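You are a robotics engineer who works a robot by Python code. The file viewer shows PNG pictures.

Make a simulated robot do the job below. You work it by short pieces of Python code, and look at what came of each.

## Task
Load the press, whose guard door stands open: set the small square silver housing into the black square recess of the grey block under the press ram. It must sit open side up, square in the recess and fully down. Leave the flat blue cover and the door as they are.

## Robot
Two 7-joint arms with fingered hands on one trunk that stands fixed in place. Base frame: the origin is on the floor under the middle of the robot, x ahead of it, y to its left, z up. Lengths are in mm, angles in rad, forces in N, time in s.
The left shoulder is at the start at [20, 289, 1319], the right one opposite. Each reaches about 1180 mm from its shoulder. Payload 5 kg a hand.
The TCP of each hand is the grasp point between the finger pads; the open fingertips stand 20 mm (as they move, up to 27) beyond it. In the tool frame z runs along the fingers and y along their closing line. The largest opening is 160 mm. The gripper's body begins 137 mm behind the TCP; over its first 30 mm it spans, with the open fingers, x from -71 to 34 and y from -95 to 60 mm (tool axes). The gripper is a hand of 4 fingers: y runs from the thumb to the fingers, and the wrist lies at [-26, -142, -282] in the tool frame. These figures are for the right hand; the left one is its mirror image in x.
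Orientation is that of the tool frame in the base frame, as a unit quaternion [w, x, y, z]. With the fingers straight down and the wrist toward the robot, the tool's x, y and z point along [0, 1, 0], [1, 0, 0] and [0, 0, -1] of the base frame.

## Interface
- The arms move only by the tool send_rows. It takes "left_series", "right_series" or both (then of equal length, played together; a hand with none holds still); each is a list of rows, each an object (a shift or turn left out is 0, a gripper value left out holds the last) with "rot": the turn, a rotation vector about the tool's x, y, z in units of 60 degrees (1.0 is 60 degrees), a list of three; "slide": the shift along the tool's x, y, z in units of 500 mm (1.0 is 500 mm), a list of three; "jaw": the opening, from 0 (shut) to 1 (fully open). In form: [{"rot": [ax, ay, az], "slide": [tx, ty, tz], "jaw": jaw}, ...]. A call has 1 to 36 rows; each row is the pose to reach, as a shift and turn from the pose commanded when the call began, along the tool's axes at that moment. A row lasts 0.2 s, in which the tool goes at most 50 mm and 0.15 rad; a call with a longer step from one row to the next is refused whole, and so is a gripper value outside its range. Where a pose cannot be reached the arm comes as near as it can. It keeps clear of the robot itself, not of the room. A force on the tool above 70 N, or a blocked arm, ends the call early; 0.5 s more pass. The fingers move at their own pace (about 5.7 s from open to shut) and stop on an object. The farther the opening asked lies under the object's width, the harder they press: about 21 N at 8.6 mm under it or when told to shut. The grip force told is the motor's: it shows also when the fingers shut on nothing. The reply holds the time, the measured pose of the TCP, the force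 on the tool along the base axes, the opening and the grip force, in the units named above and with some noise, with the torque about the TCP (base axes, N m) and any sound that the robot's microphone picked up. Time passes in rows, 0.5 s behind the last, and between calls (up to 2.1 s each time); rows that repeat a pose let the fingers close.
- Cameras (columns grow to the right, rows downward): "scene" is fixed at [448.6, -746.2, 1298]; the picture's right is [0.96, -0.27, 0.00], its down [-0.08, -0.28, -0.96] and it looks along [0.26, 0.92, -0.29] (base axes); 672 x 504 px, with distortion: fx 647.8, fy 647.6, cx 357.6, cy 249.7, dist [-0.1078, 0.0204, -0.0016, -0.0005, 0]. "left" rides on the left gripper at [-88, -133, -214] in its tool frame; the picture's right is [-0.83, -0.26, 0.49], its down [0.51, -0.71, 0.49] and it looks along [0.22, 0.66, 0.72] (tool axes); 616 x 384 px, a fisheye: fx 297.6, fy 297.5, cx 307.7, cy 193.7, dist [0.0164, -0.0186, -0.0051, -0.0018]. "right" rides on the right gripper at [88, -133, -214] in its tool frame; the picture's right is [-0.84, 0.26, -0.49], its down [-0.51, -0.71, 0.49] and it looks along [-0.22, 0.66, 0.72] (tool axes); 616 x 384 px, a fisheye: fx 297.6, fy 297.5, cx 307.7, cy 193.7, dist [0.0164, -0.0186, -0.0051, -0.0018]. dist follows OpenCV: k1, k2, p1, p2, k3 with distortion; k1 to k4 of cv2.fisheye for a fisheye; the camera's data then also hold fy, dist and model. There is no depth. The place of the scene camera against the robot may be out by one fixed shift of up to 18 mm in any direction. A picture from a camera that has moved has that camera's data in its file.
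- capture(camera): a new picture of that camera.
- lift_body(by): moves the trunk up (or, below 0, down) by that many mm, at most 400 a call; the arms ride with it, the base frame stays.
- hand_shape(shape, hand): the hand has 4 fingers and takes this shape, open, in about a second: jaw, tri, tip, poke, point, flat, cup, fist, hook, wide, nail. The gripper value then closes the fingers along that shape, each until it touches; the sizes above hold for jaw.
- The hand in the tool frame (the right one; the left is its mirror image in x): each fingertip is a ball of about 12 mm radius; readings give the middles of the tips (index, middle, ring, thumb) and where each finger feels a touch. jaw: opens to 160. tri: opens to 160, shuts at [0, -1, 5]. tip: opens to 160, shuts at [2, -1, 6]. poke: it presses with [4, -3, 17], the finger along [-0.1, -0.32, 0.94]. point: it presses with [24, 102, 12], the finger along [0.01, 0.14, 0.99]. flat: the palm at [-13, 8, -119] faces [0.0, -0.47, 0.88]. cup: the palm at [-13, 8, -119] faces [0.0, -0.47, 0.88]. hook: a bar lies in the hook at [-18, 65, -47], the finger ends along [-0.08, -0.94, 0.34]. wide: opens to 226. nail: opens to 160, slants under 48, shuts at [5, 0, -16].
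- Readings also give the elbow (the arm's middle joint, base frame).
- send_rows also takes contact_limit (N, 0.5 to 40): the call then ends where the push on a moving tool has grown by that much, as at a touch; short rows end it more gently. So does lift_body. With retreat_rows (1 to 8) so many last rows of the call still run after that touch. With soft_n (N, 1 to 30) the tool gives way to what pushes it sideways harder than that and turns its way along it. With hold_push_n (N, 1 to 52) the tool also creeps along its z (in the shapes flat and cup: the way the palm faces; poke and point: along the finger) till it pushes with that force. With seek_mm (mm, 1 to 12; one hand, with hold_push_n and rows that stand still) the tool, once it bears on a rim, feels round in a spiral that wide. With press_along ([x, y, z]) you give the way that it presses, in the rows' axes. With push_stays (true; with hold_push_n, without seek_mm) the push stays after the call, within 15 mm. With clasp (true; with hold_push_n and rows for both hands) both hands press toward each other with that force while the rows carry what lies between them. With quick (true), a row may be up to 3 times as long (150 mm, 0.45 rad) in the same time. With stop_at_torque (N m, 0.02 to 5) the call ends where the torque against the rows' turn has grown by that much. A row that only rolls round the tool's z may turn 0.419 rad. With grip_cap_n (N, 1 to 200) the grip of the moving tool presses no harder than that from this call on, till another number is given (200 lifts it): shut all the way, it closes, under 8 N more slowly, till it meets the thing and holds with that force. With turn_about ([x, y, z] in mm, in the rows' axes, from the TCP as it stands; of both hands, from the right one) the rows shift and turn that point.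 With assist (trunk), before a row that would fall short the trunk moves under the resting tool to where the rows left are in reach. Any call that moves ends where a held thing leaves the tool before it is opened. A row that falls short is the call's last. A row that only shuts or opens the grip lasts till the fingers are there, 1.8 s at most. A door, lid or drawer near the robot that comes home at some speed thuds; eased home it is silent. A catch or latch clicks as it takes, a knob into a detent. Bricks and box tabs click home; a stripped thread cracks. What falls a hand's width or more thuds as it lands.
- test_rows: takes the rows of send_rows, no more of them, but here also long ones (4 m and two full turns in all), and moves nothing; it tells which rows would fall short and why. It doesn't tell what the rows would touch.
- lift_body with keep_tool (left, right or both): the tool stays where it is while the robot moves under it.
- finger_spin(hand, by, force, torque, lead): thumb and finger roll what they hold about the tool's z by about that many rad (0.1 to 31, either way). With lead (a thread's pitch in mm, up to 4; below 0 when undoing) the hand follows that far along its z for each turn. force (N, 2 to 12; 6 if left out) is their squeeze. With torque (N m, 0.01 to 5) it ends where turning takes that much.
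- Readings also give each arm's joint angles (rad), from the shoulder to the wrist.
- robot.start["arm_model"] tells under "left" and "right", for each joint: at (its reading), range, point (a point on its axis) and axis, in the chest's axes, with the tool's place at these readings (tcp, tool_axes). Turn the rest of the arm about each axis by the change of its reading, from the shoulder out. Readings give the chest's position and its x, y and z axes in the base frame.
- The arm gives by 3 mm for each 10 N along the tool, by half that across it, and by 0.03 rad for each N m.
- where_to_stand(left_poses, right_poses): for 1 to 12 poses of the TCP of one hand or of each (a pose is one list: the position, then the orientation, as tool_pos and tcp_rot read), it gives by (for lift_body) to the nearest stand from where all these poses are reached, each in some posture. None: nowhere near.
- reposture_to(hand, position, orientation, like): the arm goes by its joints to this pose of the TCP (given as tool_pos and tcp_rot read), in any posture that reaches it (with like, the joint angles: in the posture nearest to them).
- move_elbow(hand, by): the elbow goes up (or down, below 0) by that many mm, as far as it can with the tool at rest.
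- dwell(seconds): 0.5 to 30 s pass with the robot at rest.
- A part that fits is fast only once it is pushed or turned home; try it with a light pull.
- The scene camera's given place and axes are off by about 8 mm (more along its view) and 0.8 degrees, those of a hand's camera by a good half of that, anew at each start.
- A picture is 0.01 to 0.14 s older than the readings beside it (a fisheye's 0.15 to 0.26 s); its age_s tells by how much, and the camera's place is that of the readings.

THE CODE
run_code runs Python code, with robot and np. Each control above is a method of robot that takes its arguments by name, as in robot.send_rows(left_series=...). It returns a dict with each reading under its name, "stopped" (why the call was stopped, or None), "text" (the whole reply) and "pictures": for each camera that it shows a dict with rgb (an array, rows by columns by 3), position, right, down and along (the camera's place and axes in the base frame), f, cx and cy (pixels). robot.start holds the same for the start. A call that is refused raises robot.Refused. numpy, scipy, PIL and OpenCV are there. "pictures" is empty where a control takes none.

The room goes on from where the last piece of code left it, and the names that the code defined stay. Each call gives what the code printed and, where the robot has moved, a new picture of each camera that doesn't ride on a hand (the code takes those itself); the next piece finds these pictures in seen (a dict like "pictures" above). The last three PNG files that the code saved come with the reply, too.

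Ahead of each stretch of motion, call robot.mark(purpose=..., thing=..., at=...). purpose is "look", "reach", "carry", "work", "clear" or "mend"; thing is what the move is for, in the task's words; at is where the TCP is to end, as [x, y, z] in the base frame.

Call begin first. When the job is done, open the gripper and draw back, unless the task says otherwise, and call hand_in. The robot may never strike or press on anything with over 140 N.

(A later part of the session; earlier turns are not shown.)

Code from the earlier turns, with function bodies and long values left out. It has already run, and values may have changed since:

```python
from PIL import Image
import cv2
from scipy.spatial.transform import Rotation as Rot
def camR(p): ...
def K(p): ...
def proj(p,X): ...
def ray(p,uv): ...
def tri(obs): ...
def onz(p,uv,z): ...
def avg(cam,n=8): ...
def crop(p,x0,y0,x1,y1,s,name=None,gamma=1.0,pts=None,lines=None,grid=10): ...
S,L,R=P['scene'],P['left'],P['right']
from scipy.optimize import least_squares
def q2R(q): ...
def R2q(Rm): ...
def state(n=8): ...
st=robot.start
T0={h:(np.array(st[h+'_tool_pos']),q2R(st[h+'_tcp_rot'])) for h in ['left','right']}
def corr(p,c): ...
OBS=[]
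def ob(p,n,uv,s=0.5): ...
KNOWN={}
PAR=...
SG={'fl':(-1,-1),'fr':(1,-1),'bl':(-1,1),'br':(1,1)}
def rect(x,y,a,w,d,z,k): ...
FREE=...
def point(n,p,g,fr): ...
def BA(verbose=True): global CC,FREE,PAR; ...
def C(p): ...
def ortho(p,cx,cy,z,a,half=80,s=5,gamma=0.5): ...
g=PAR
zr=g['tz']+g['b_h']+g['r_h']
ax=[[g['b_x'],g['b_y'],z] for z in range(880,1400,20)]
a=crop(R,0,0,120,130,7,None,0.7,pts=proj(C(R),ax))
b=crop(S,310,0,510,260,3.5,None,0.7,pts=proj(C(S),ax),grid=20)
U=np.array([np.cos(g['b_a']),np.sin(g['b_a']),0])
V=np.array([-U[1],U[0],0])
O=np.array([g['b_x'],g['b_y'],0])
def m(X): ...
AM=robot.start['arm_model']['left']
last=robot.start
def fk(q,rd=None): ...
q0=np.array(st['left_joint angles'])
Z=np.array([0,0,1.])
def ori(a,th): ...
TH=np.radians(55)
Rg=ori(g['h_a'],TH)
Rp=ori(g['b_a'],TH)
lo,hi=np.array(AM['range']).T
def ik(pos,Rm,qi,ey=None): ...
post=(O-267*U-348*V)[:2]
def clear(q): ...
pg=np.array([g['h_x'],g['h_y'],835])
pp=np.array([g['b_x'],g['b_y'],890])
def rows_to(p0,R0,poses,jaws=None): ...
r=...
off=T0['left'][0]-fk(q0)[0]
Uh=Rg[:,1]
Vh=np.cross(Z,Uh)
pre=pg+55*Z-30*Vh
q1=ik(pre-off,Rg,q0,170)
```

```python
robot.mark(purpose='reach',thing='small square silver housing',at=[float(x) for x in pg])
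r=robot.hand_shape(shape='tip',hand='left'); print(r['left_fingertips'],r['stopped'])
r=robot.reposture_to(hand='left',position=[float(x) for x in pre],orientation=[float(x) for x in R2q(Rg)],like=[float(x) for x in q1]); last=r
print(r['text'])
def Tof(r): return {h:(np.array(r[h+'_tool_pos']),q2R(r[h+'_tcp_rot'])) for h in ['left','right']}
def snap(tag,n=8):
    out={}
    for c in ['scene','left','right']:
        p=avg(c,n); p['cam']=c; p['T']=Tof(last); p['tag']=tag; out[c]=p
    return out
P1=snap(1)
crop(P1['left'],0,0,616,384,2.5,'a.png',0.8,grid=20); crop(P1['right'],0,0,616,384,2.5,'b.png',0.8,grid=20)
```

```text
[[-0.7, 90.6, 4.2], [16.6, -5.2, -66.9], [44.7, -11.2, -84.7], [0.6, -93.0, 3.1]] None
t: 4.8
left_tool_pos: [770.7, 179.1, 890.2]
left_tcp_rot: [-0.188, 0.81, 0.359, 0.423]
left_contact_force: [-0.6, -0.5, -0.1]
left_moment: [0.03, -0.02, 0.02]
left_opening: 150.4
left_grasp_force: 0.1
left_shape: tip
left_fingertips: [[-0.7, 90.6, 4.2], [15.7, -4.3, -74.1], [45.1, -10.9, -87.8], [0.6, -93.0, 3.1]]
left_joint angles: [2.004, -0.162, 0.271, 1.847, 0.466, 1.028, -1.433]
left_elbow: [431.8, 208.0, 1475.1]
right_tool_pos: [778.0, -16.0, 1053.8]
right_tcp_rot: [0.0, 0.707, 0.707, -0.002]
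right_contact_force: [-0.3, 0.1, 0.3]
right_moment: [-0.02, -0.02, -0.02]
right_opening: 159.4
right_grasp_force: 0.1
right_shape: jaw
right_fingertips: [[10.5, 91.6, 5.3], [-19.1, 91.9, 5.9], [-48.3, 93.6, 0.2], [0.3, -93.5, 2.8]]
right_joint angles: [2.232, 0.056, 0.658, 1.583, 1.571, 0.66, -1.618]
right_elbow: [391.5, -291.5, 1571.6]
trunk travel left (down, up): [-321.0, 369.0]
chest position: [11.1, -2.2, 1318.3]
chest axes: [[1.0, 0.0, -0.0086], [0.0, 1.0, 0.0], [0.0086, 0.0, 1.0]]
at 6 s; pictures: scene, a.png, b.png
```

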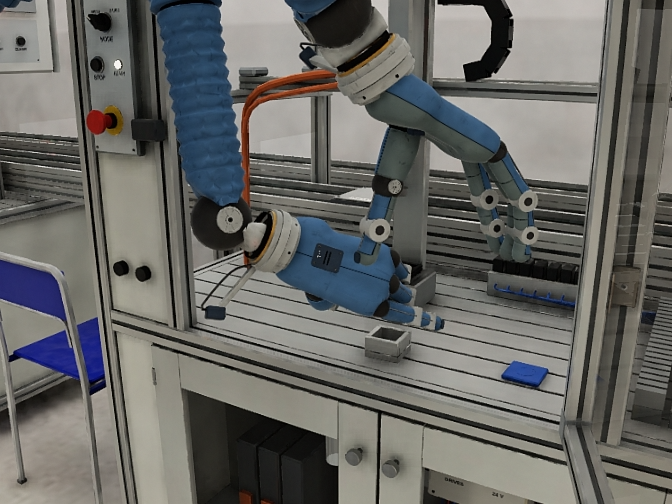

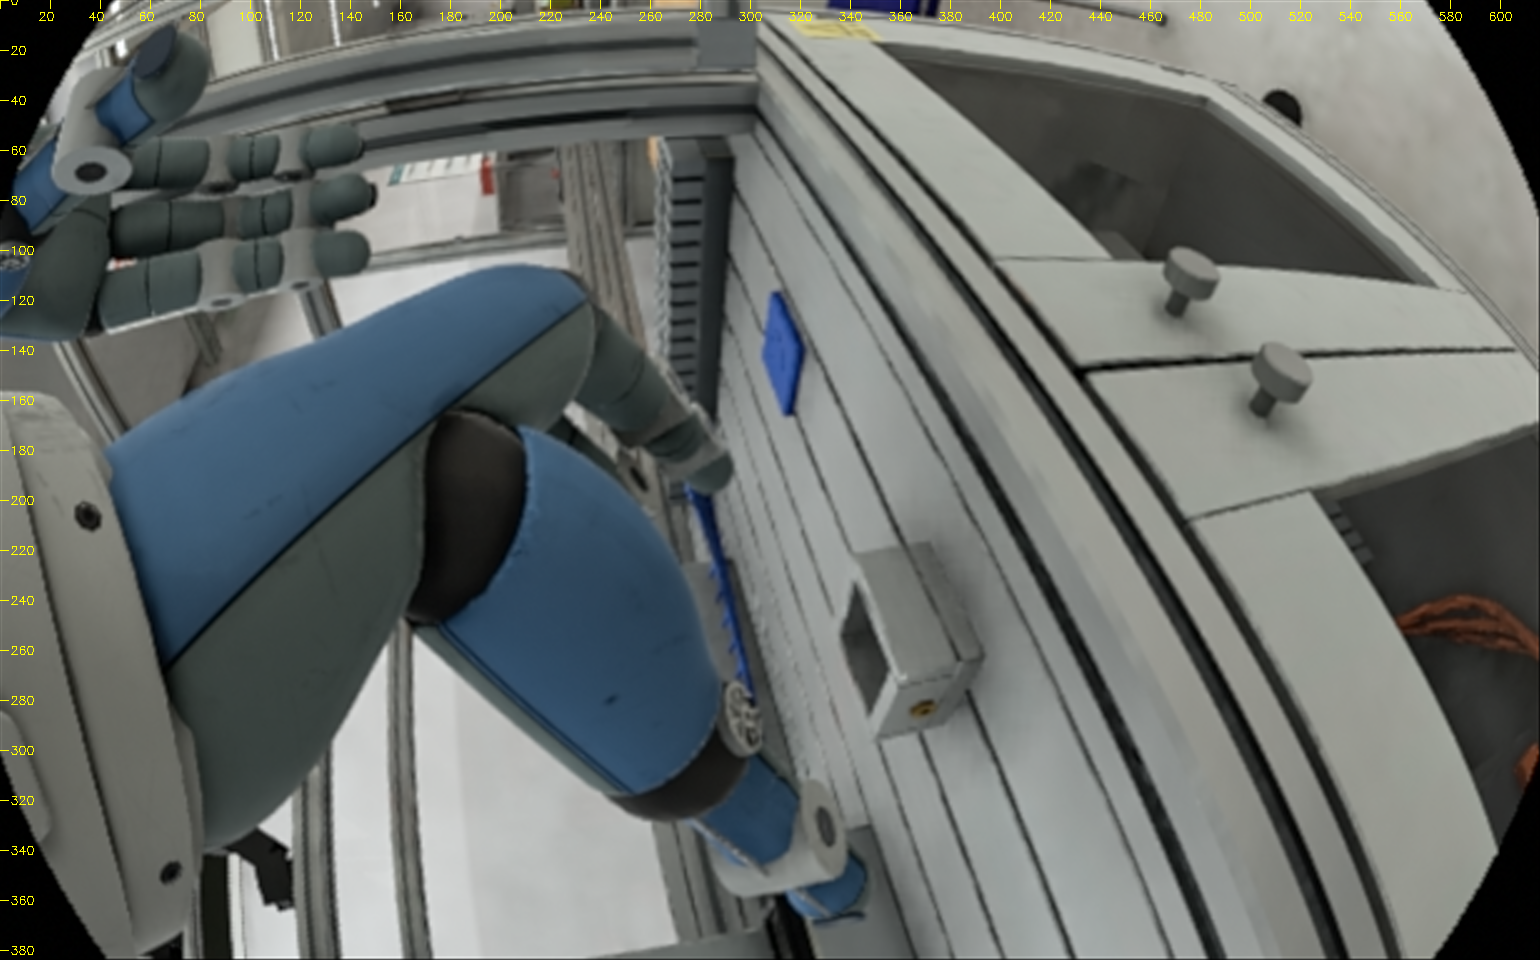

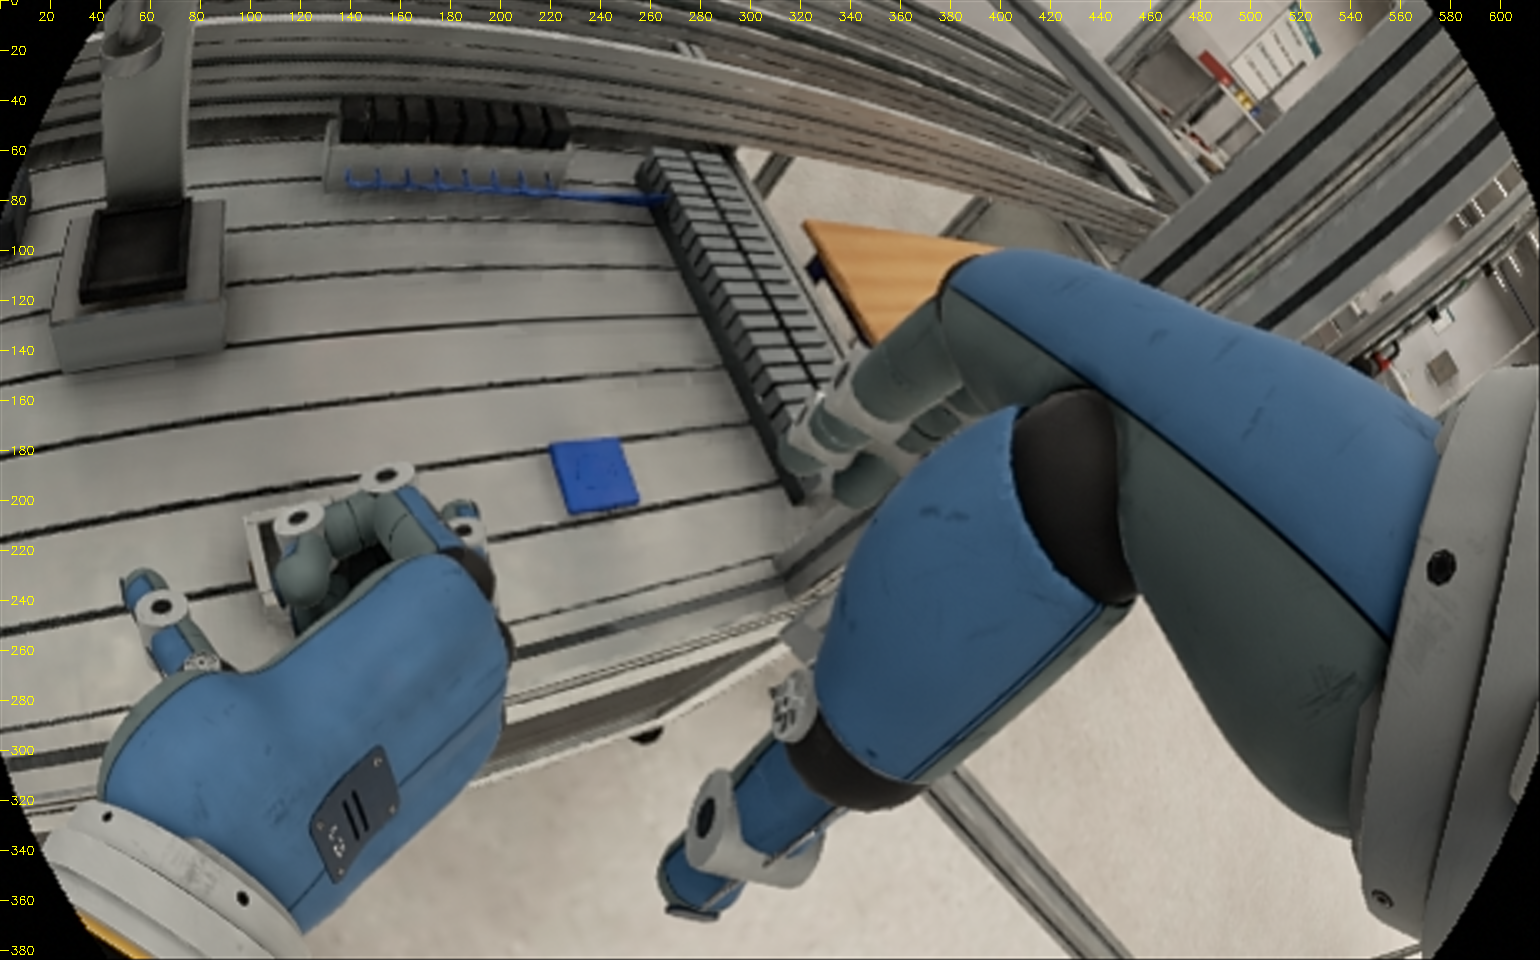

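```python
L1,R1,S1=P1['left'],P1['right'],P1['scene']
def pts_of(p,names): return proj(C(p),[point(n,p,PAR,FREE) for n in names])
hn=[a+k+z for a,z in [('ho_',''),('ho_','0'),('hi_','')] for k in SG]
print(dict(zip(hn,pts_of(L1,hn).round(1).tolist())))
crop(L1,320,205,410,305,11,'a.png',0.9,pts=pts_of(L1,hn))
a=crop(L1,290,105,340,175,8,None,0.9,pts=pts_of(L1,['cv_'+k for k in SG])); b=crop(L1,455,95,535,165,8,None,0.9,pts=pts_of(L1,['w_k1','w_k2'])); c=crop(L1,280,314,370,384,8,None,0.6,pts=pts_of(L1,['blk_fr0','blk_fr','rim_fr','rim_br']))
d=crop(L1,0,55,140,135,8,None,0.8,pts=pts_of(L1,['R:TD','R:IP','R:ID','R:TM'])); e=crop(L1,240,140,320,220,8,None,0.7)
Image.fromarray(np.vstack([np.hstack([a,b,c]),np.hstack([d,e])])).save('b.png')
crop(R1,10,65,100,155,12,'c.png',0.5,pts=pts_of(R1,[a+k+z for a,z in [('blk_',''),('blk_','0'),('rim_','')] for k in SG]))
```

```text
{'ho_fl': [362.8, 272.1], 'ho_fr': [342.0, 222.5], 'ho_bl': [350.0, 297.8], 'ho_br': [333.4, 253.2], 'ho_fl0': [396.5, 263.5], 'ho_fr0': [373.4, 216.8], 'ho_bl0': [379.6, 289.9], 'ho_br0': [361.2, 247.4], 'hi_fl': [358.1, 269.1], 'hi_fr': [343.2, 232.8], 'hi_bl': [349.1, 288.7], 'hi_br': [336.5, 255.1]}
at 6 s; pictures: a.png, b.png, c.png
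```

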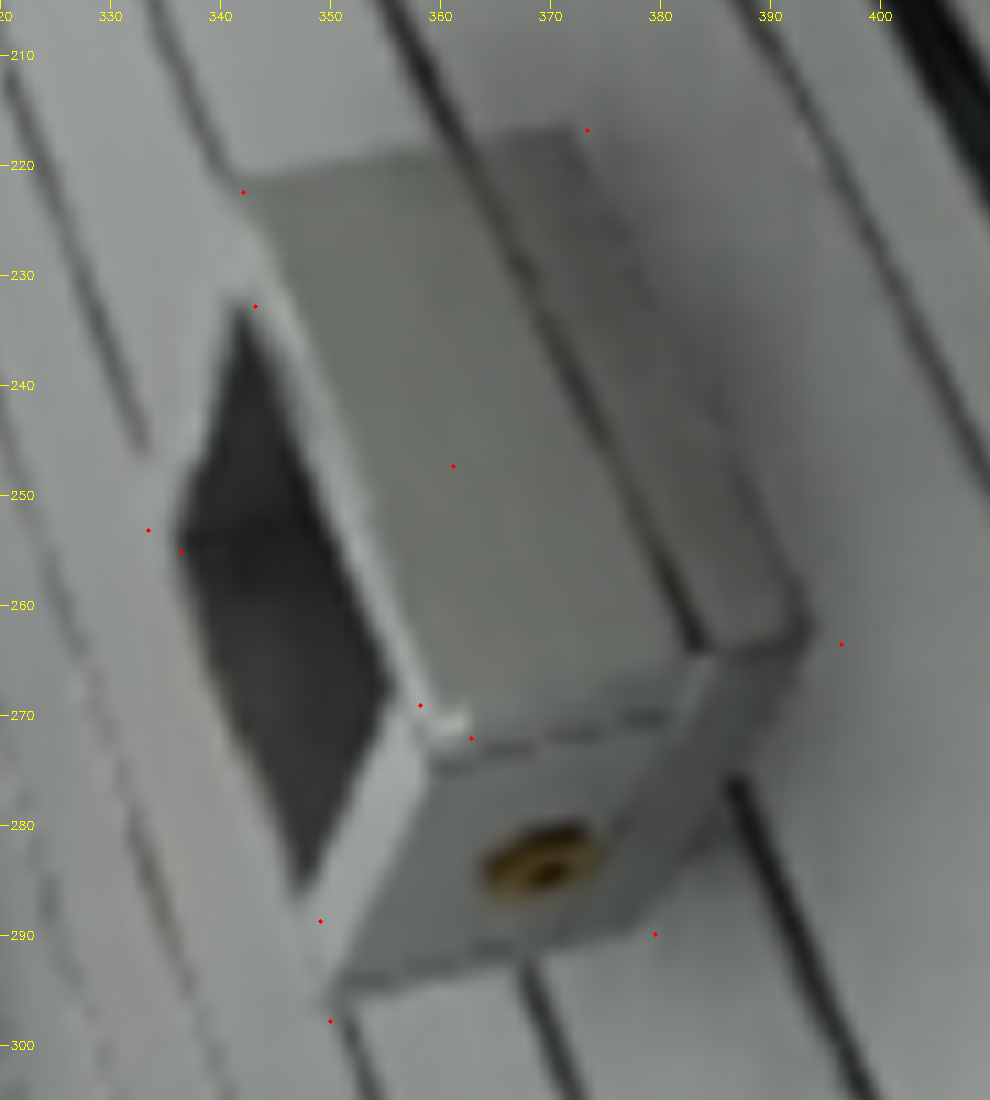

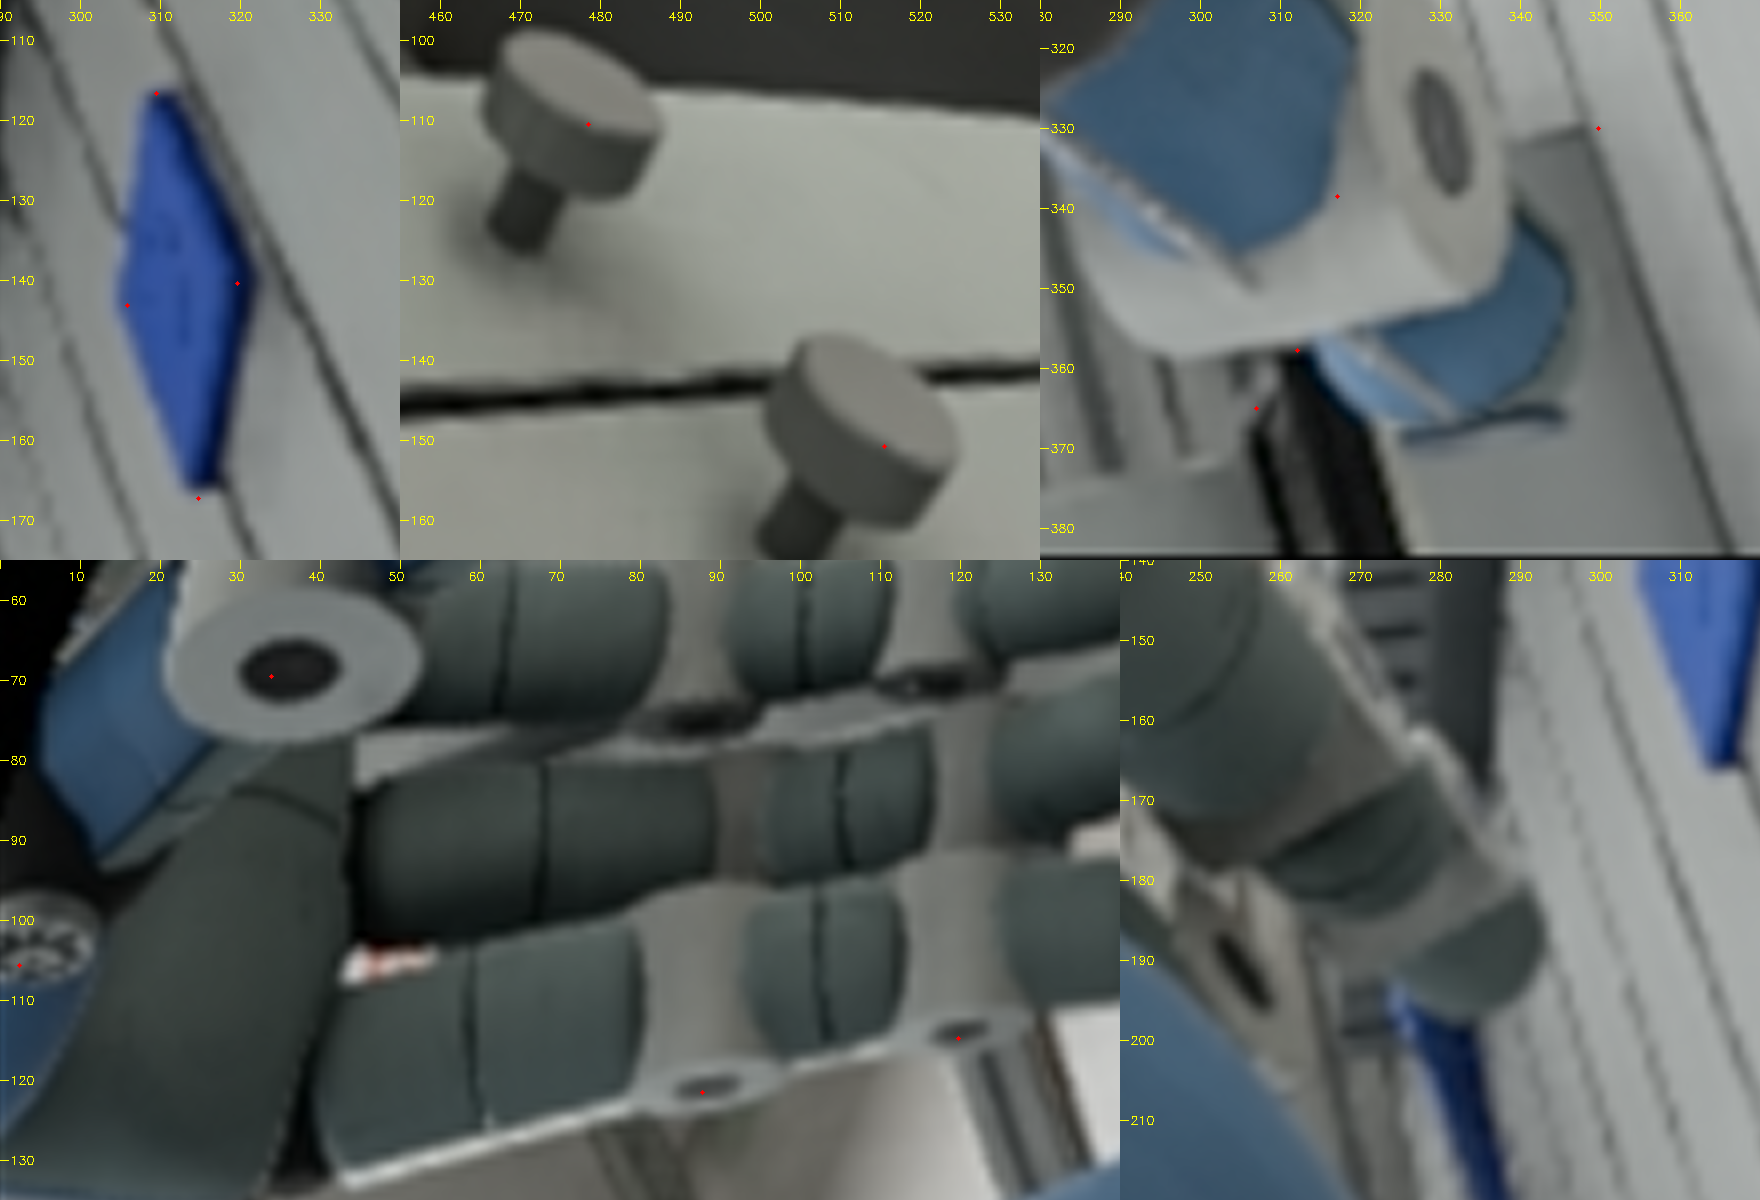

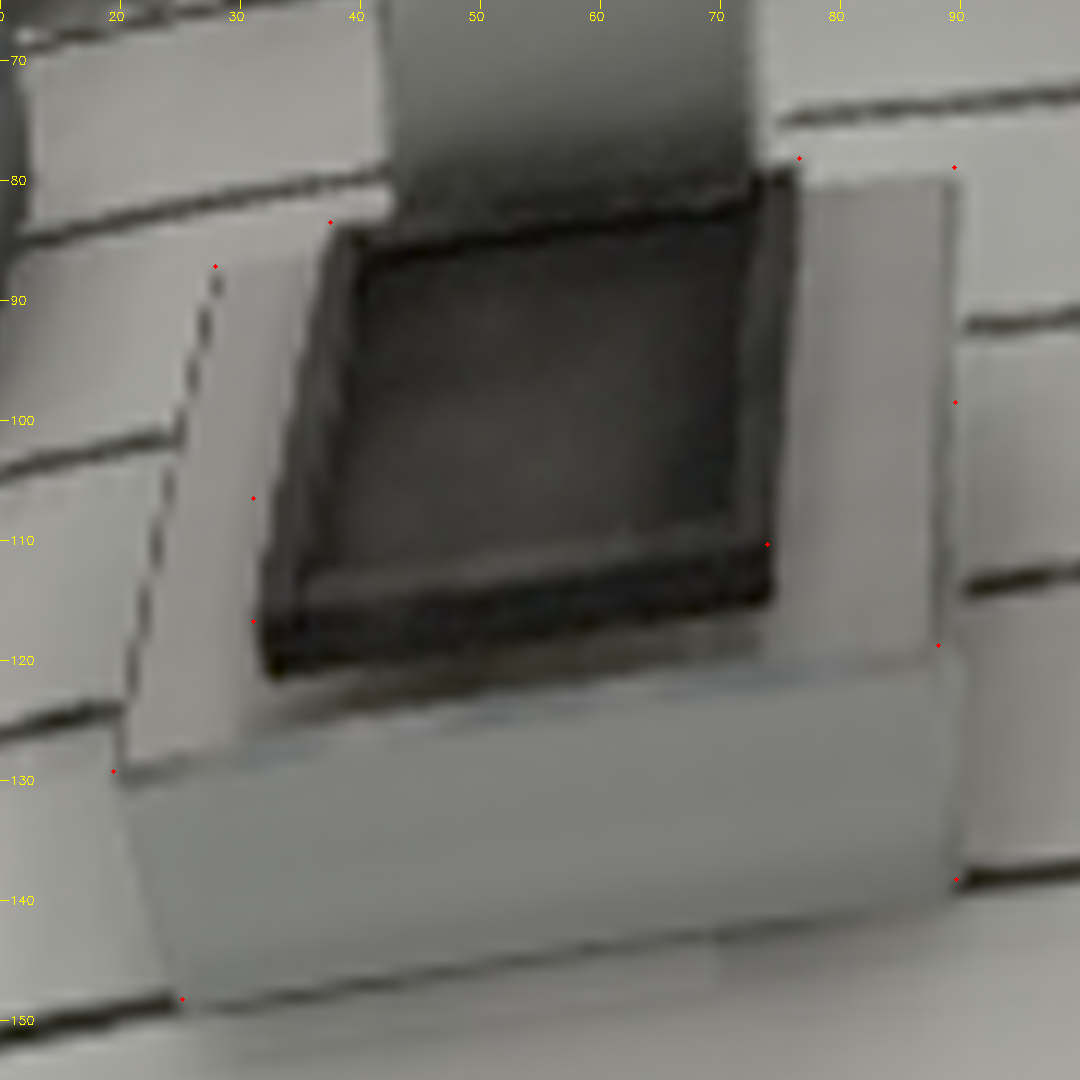

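```python
for n,uv,s in [('hi_fl',(356.3,267.5),.5),('hi_fr',(341.7,231.3),.7),('hi_bl',(347.3,287.3),.6),('hi_br',(335.5,253.7),.6),
 ('ho_fl',(360.7,270.7),.8),('ho_fr',(340.5,221),.6),('ho_bl',(348.8,296.3),.6),('ho_fl0',(394.3,262.3),.7),('ho_fr0',(372,216),.6),('ho_bl0',(377.7,289.5),.8),
 ('cv_fr',(308.7,116),.7),('cv_fl',(319,139.5),.8),('cv_bl',(313.8,166.3),.7),('cv_br',(304.5,142),.8),('w_k2',(476.5,109.2),.6),('w_k1',(512.7,149),2.5),
 ('blk_fr0',(348.3,329.7),.6),('rim_br',(306.3,365),1),('R:TD',(36.2,68.8),1),('R:IP',(88.3,120.9),.7),('R:ID',(119.8,113.9),.7)]:
    ob(L1,n,uv,s)
t,Rm=Tof(last)['left']; KNOWN['k_1_index']=t+Rm@np.array(last['left_fingertips'][0]); ob(L1,'k_1_index',(283,187.5),1)
for n,uv,s in [('rim_fl',(31.7,116.5),.6),('rim_bl',(37.8,83.8),.5),('rim_br',(76.8,78.6),.5),('rim_fr',(74.7,110.8),.6),('rim_fl0',(32.5,121.7),.5),('rim_fr0',(74.7,115.5),.5),
 ('blk_fl',(19.7,129.8),.7),('blk_fr',(88.8,119.5),.7),('blk_br',(89.7,79.5),.6),('blk_bl',(28.3,87.5),.7),('blk_fl0',(25.3,149.5),.7),('blk_fr0',(89.8,139.3),.7)]:
    ob(R1,n,uv,s)
ob(S,'rim_fl0',(366.7,275.5),.6); ob(S,'rim_br0',(421.7,270),.8)
BA(); g=PAR
print('port',tri([(C(L1),(370,284.3)),(C(L),(424,303.5)),(C(R),(100,229))]))
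X=tri([(C(L1),(370,284.3)),(C(L),(424,303.5)),(C(R),(100,229))])[0]-[g['h_x'],g['h_y'],g['tz']]
Rg=ori(g['h_a'],TH); Uh=Rg[:,1]; Vh=np.cross(Z,Uh); print(X@Uh,X@Vh,X[2])
print(fk(np.array(last['left_joint angles']))[0]-t)
zr=g['tz']+g['b_h']+g['r_h']
Image.fromarray(np.hstack([ortho(p,g['b_x'],g['b_y'],zr,g['b_a'],60,6.5) for p in [R1,S]])).save('a.png')
Image.fromarray(np.hstack([ortho(p,g['h_x'],g['h_y'],g['tz']+g['h_h'],g['h_a'],45,5,0.9) for p in [L,R,S,L1]])).save('b.png')
```

```text
cost 44.30821060886243 271
{'h_x': (np.float64(790.281), np.float64(1.004)), 'h_y': (np.float64(199.92), np.float64(0.361)), 'h_a': (np.float64(-0.737), np.float64(0.006)), 'h_wi': (np.float64(43.291), np.float64(0.335)), 'h_wo': (np.float64(58.394), np.float64(0.415)), 'h_h': (np.float64(35.166), np.float64(0.455)), 'tz': (np.float64(805.497), np.float64(0.699)), 'b_x': (np.float64(886.338), np.float64(1.3)), 'b_y': (np.float64(441.495), np.float64(1.087)), 'b_a': (np.float64(-0.785), np.float64(0.005)), 'b_w': (np.float64(136.987), np.float64(0.861)), 'b_d': (np.float64(106.663), np.float64(1.421)), 'b_h': (np.float64(53.259), np.float64(0.865)), 'r_w': (np.float64(84.204), np.float64(0.598)), 'r_h': (np.float64(13.446), np.float64(0.673)), 'c_x': (np.float64(973.405), np.float64(1.184)), 'c_y': (np.float64(62.262), np.float64(0.645)), 'c_a': (np.float64(-0.83), np.float64(0.01)), 'c_w': (np.float64(57.833), np.float64(0.561)), 'c_h': (np.float64(6.31), np.float64(0.678))}
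w_k1 [703.33 101.66 679.11]; w_k2 [749.13  54.73 680.41]; TD [-17.59 -85.23 -28.29]; TM [-28.1  -69.56 -80.27]; IP [-28.34  68.72 -55.9 ]; ID [-25.3   82.39 -17.24]; 
scene [ 7.21  6.46 11.17] [ 0.13 -0.74  0.33]
left [ 2.88 -0.8  -8.13] [ 0.25 -0.05  0.27]
right [-4.78  3.17 -5.57] [ 0.17 -0.72 -0.05]
scene None hi_br [-1.19 -0.11]
right None cv_fl [1.13 0.5 ]
port (array([765.67, 222.23, 825.01]), [array([0. , 0.3]), array([ 0. , -0.1]), array([0.1, 0. ])])
-33.2156275417047 -0.006887328928727442 19.51475791719281
[-8.75 -4.07  6.61]
at 6 s; pictures: a.png, b.png
```

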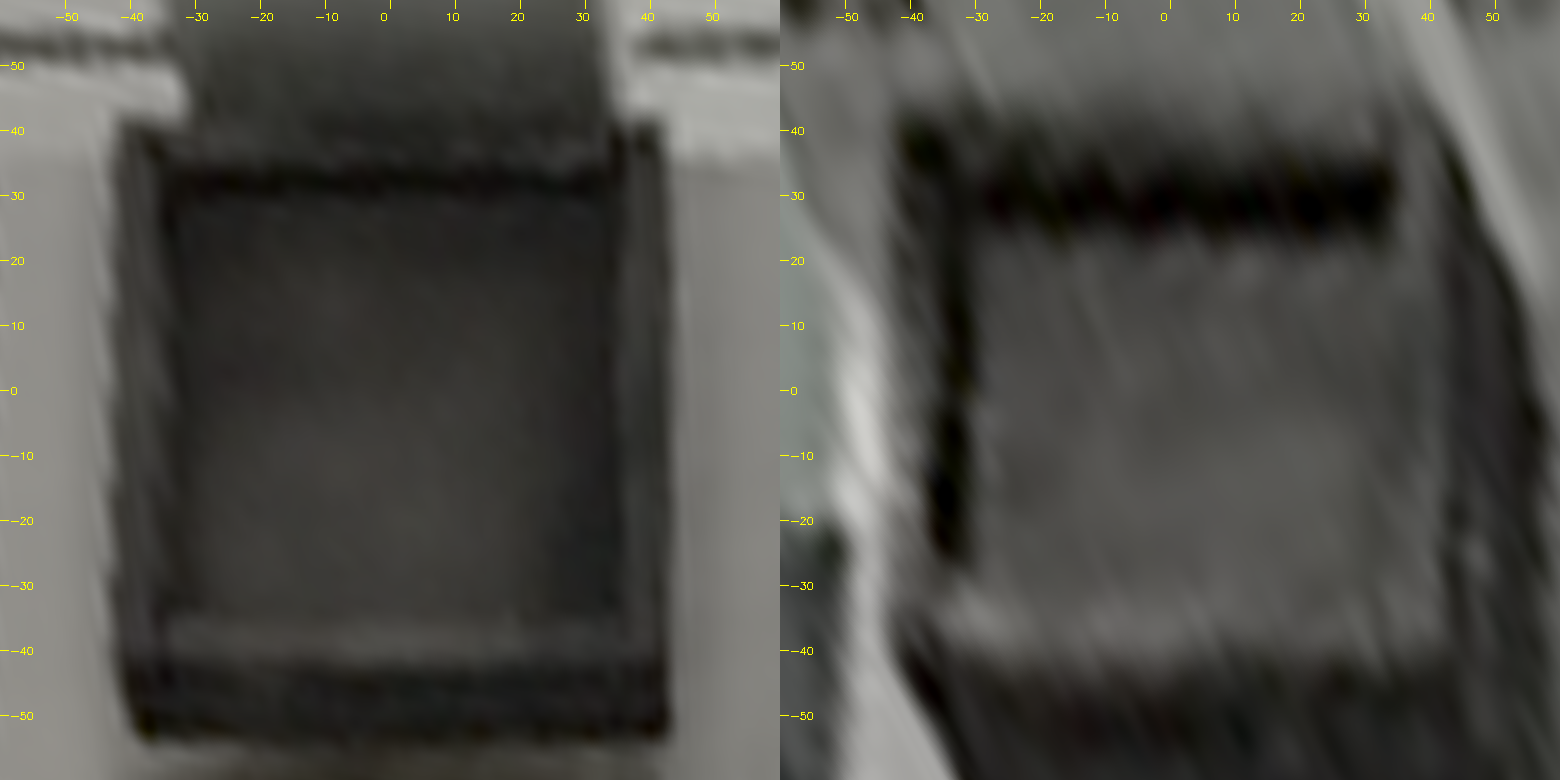

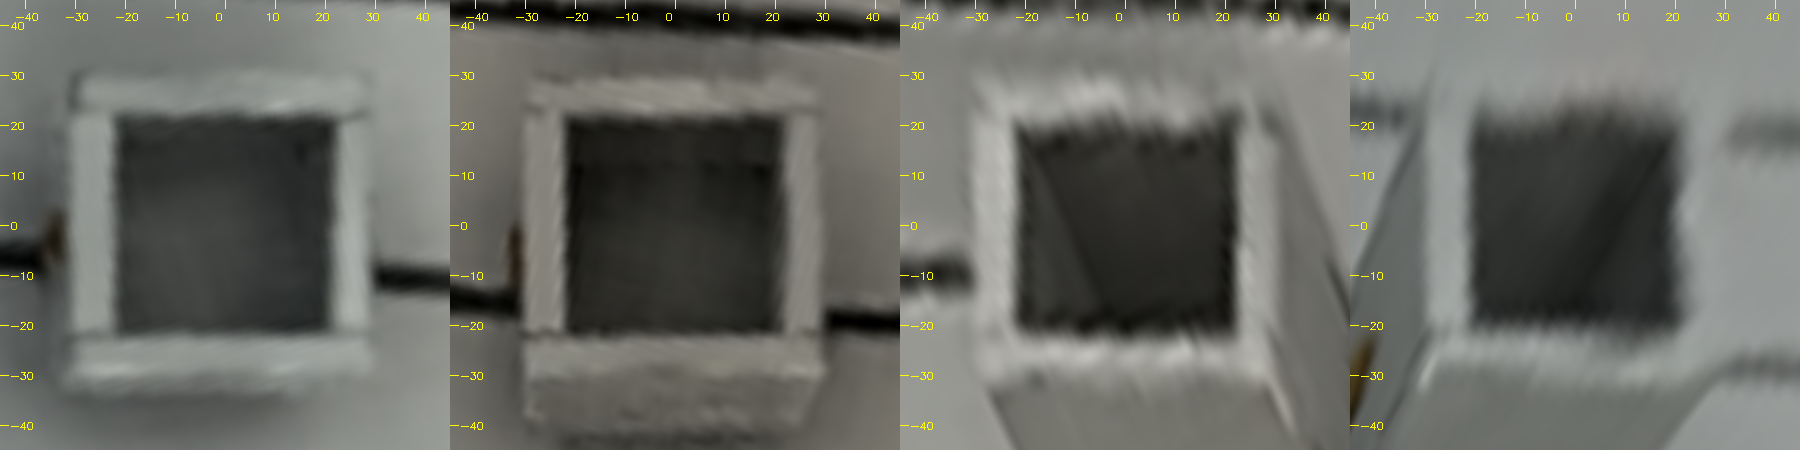

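```python
from scipy.spatial.transform import Slerp
def smooth(n): s=np.arange(1,n+1)/n; return s*s*(3-2*s)
def line(p0,R0,p1,R1,n,ease=True):
    sl=Slerp([0,1],Rot.from_matrix([R0,R1])); ss=smooth(n) if ease else np.arange(1,n+1)/n
    return [(p0+(p1-p0)*s,sl(min(s,1)).as_matrix()) for s in ss]
def show(r):
    print('stopped',r['stopped']); print('\n'.join(l for l in r['text'].split('\n') if not l.startswith('right_') and not l.startswith('chest ax')))
def send(poses,jaws=None,**kw):
    global last
    p0,R0=Tof(last)['left']
    last=robot.send_rows(left_series=rows_to(p0,R0,poses,jaws),**kw); show(last); return last
contact=np.array([g['h_x'],g['h_y'],g['tz']+28.5])
pg=contact-Rg@[0,-1,11]
p0,R0=Tof(last)['left']
robot.mark(purpose='reach',thing='small square silver housing',at=[float(x) for x in pg])
r=send(line(p0,R0,pg,Rg,12),[0.53]*12)
t,Rm=Tof(last)['left']
for i in (0,3):
    X=t+Rm@np.array(last['left_fingertips'][i])-contact; print(X@Uh,X@Vh,X[2])
P2=snap(2,4)
a=crop(P2['left'],240,170,400,350,5,None,0.8,pts=pts_of(P2['left'],hn)); b=crop(P2['scene'],320,270,440,390,7.5,None,0.8)
Image.fromarray(np.hstack([a,b])).save('a.png')
crop(P2['right'],40,170,220,300,6,'b.png',0.8)
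```

```text
stopped None
t: 8.7
left_tool_pos: [785.6, 191.7, 840.6]
left_tcp_rot: [-0.186, 0.813, 0.358, 0.421]
left_contact_force: [0.8, 0.0, -0.5]
left_moment: [0.01, -0.02, 0.02]
left_opening: 85.0
left_grasp_force: 0.1
left_shape: tip
left_fingertips: [[-0.1, 53.3, 7.2], [15.9, -5.8, -73.7], [45.1, -10.9, -87.8], [0.3, -57.0, 5.3]]
left_touch: [-, -, -, [9.6, -61.5, 19.9]]
left_joint angles: [1.895, -0.15, 0.227, 1.751, 0.405, 1.019, -1.405]
left_elbow: [448.4, 214.5, 1427.3]
left joints allow a turn about the tool's z of: [0.873, -2.793]
trunk travel left (down, up): [-321.0, 369.0]
chest position: [11.2, -2.1, 1318.3]
55.37350814143033 -3.6267805756199105 2.3158468246303983
-54.92949442128684 -4.497561194690274 3.8486112431444326
at 9 s; pictures: scene, a.png, b.png
```

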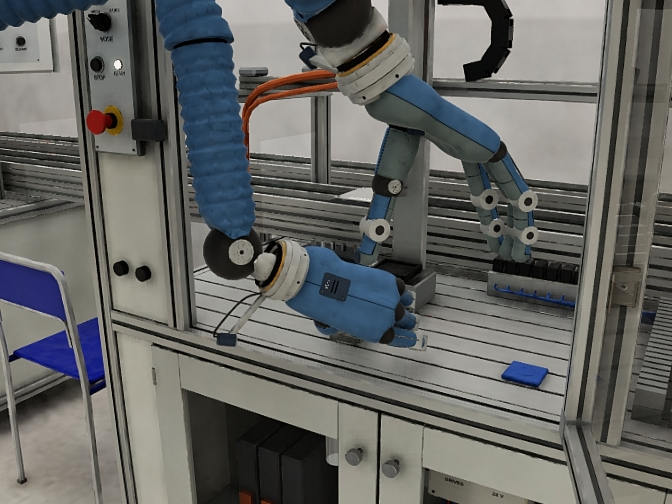

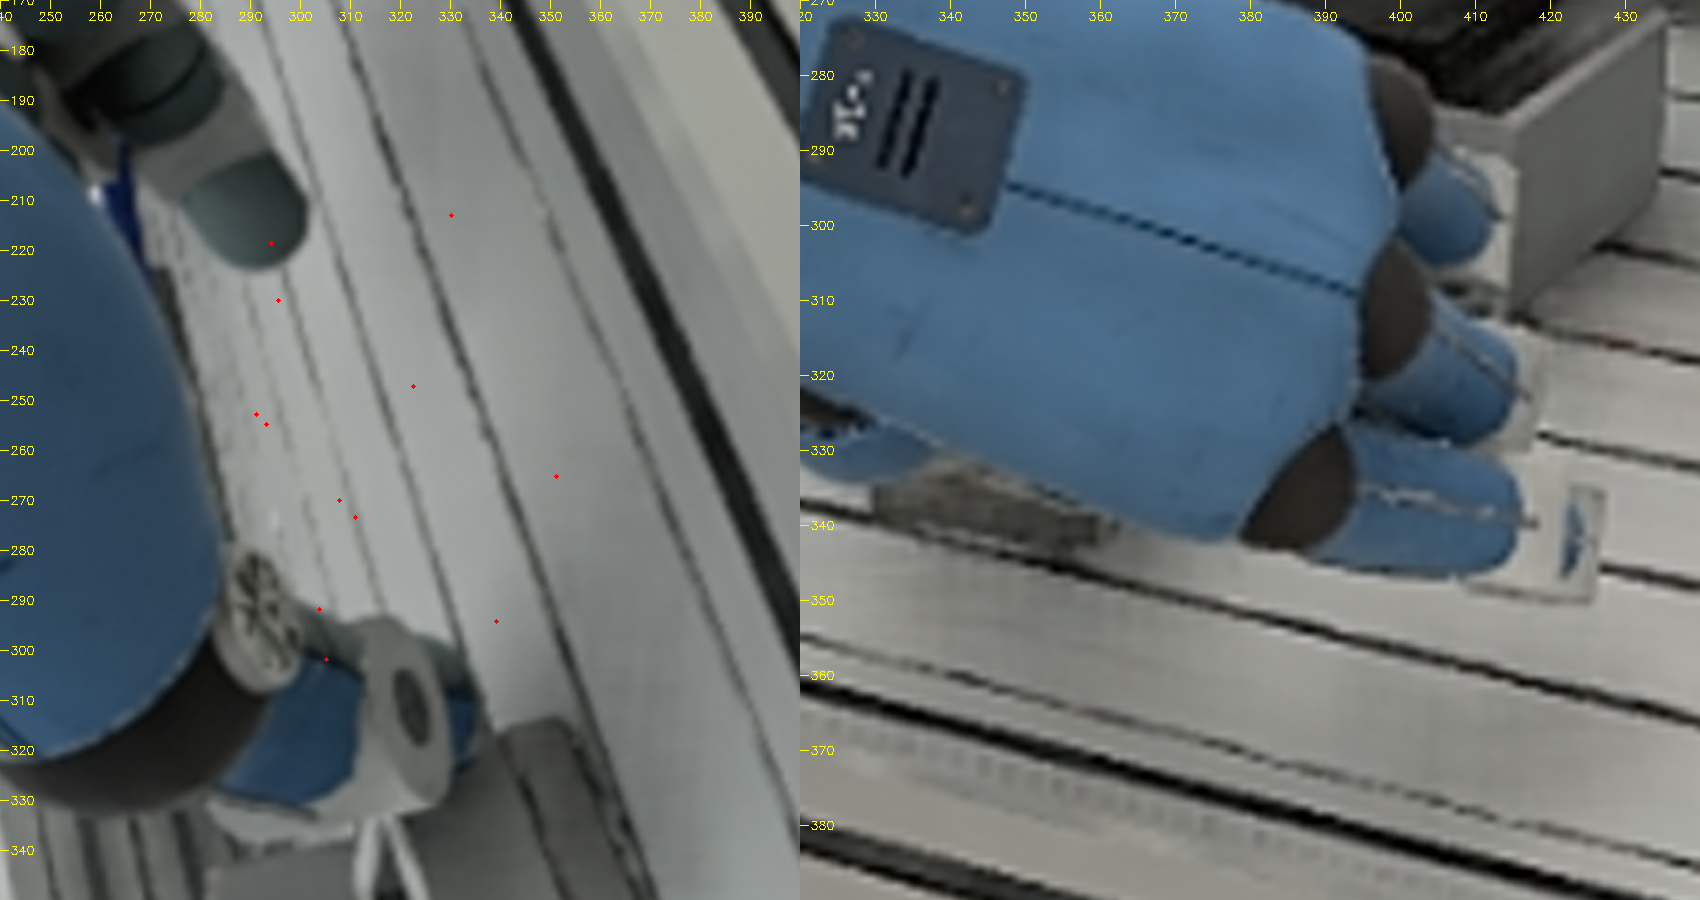

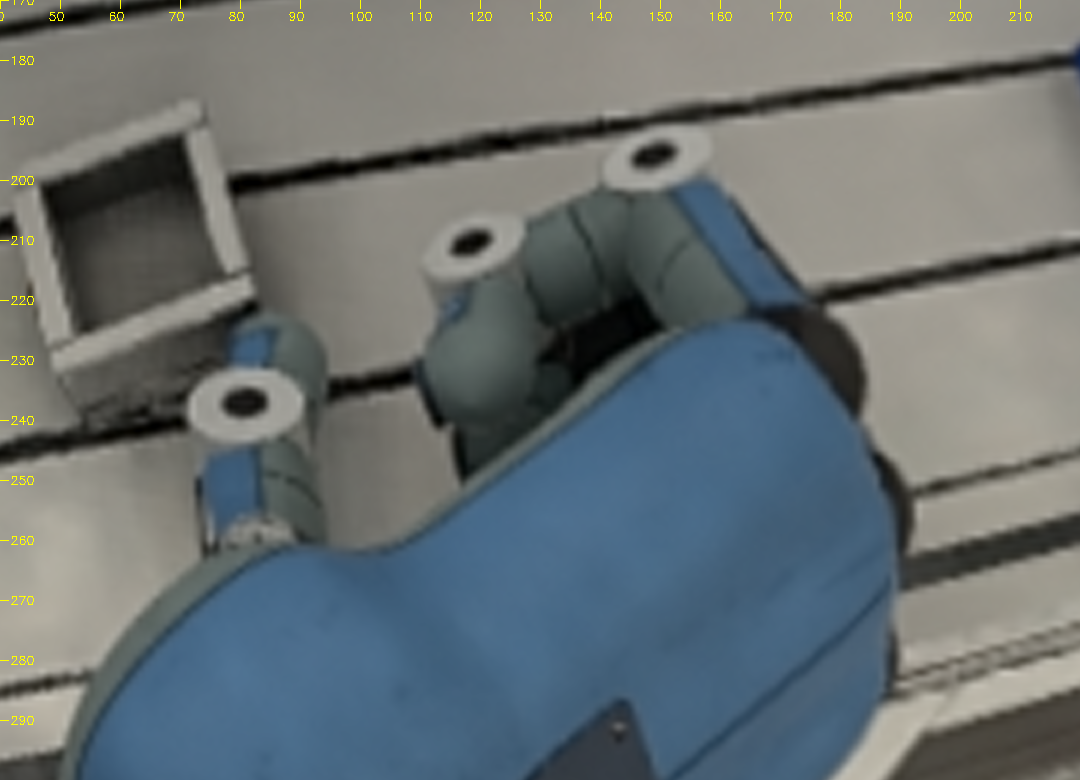

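```python
P2=snap(2,8); L2,R2,S2=P2['left'],P2['right'],P2['scene']
crop(R2,30,175,110,255,12,'a.png',0.8)
crop(L2,0,0,616,384,2.5,'b.png',0.8,grid=20); crop(R2,0,0,616,384,2.5,'c.png',0.8,grid=20)
```

```text
at 9 s; pictures: a.png, b.png, c.png
```

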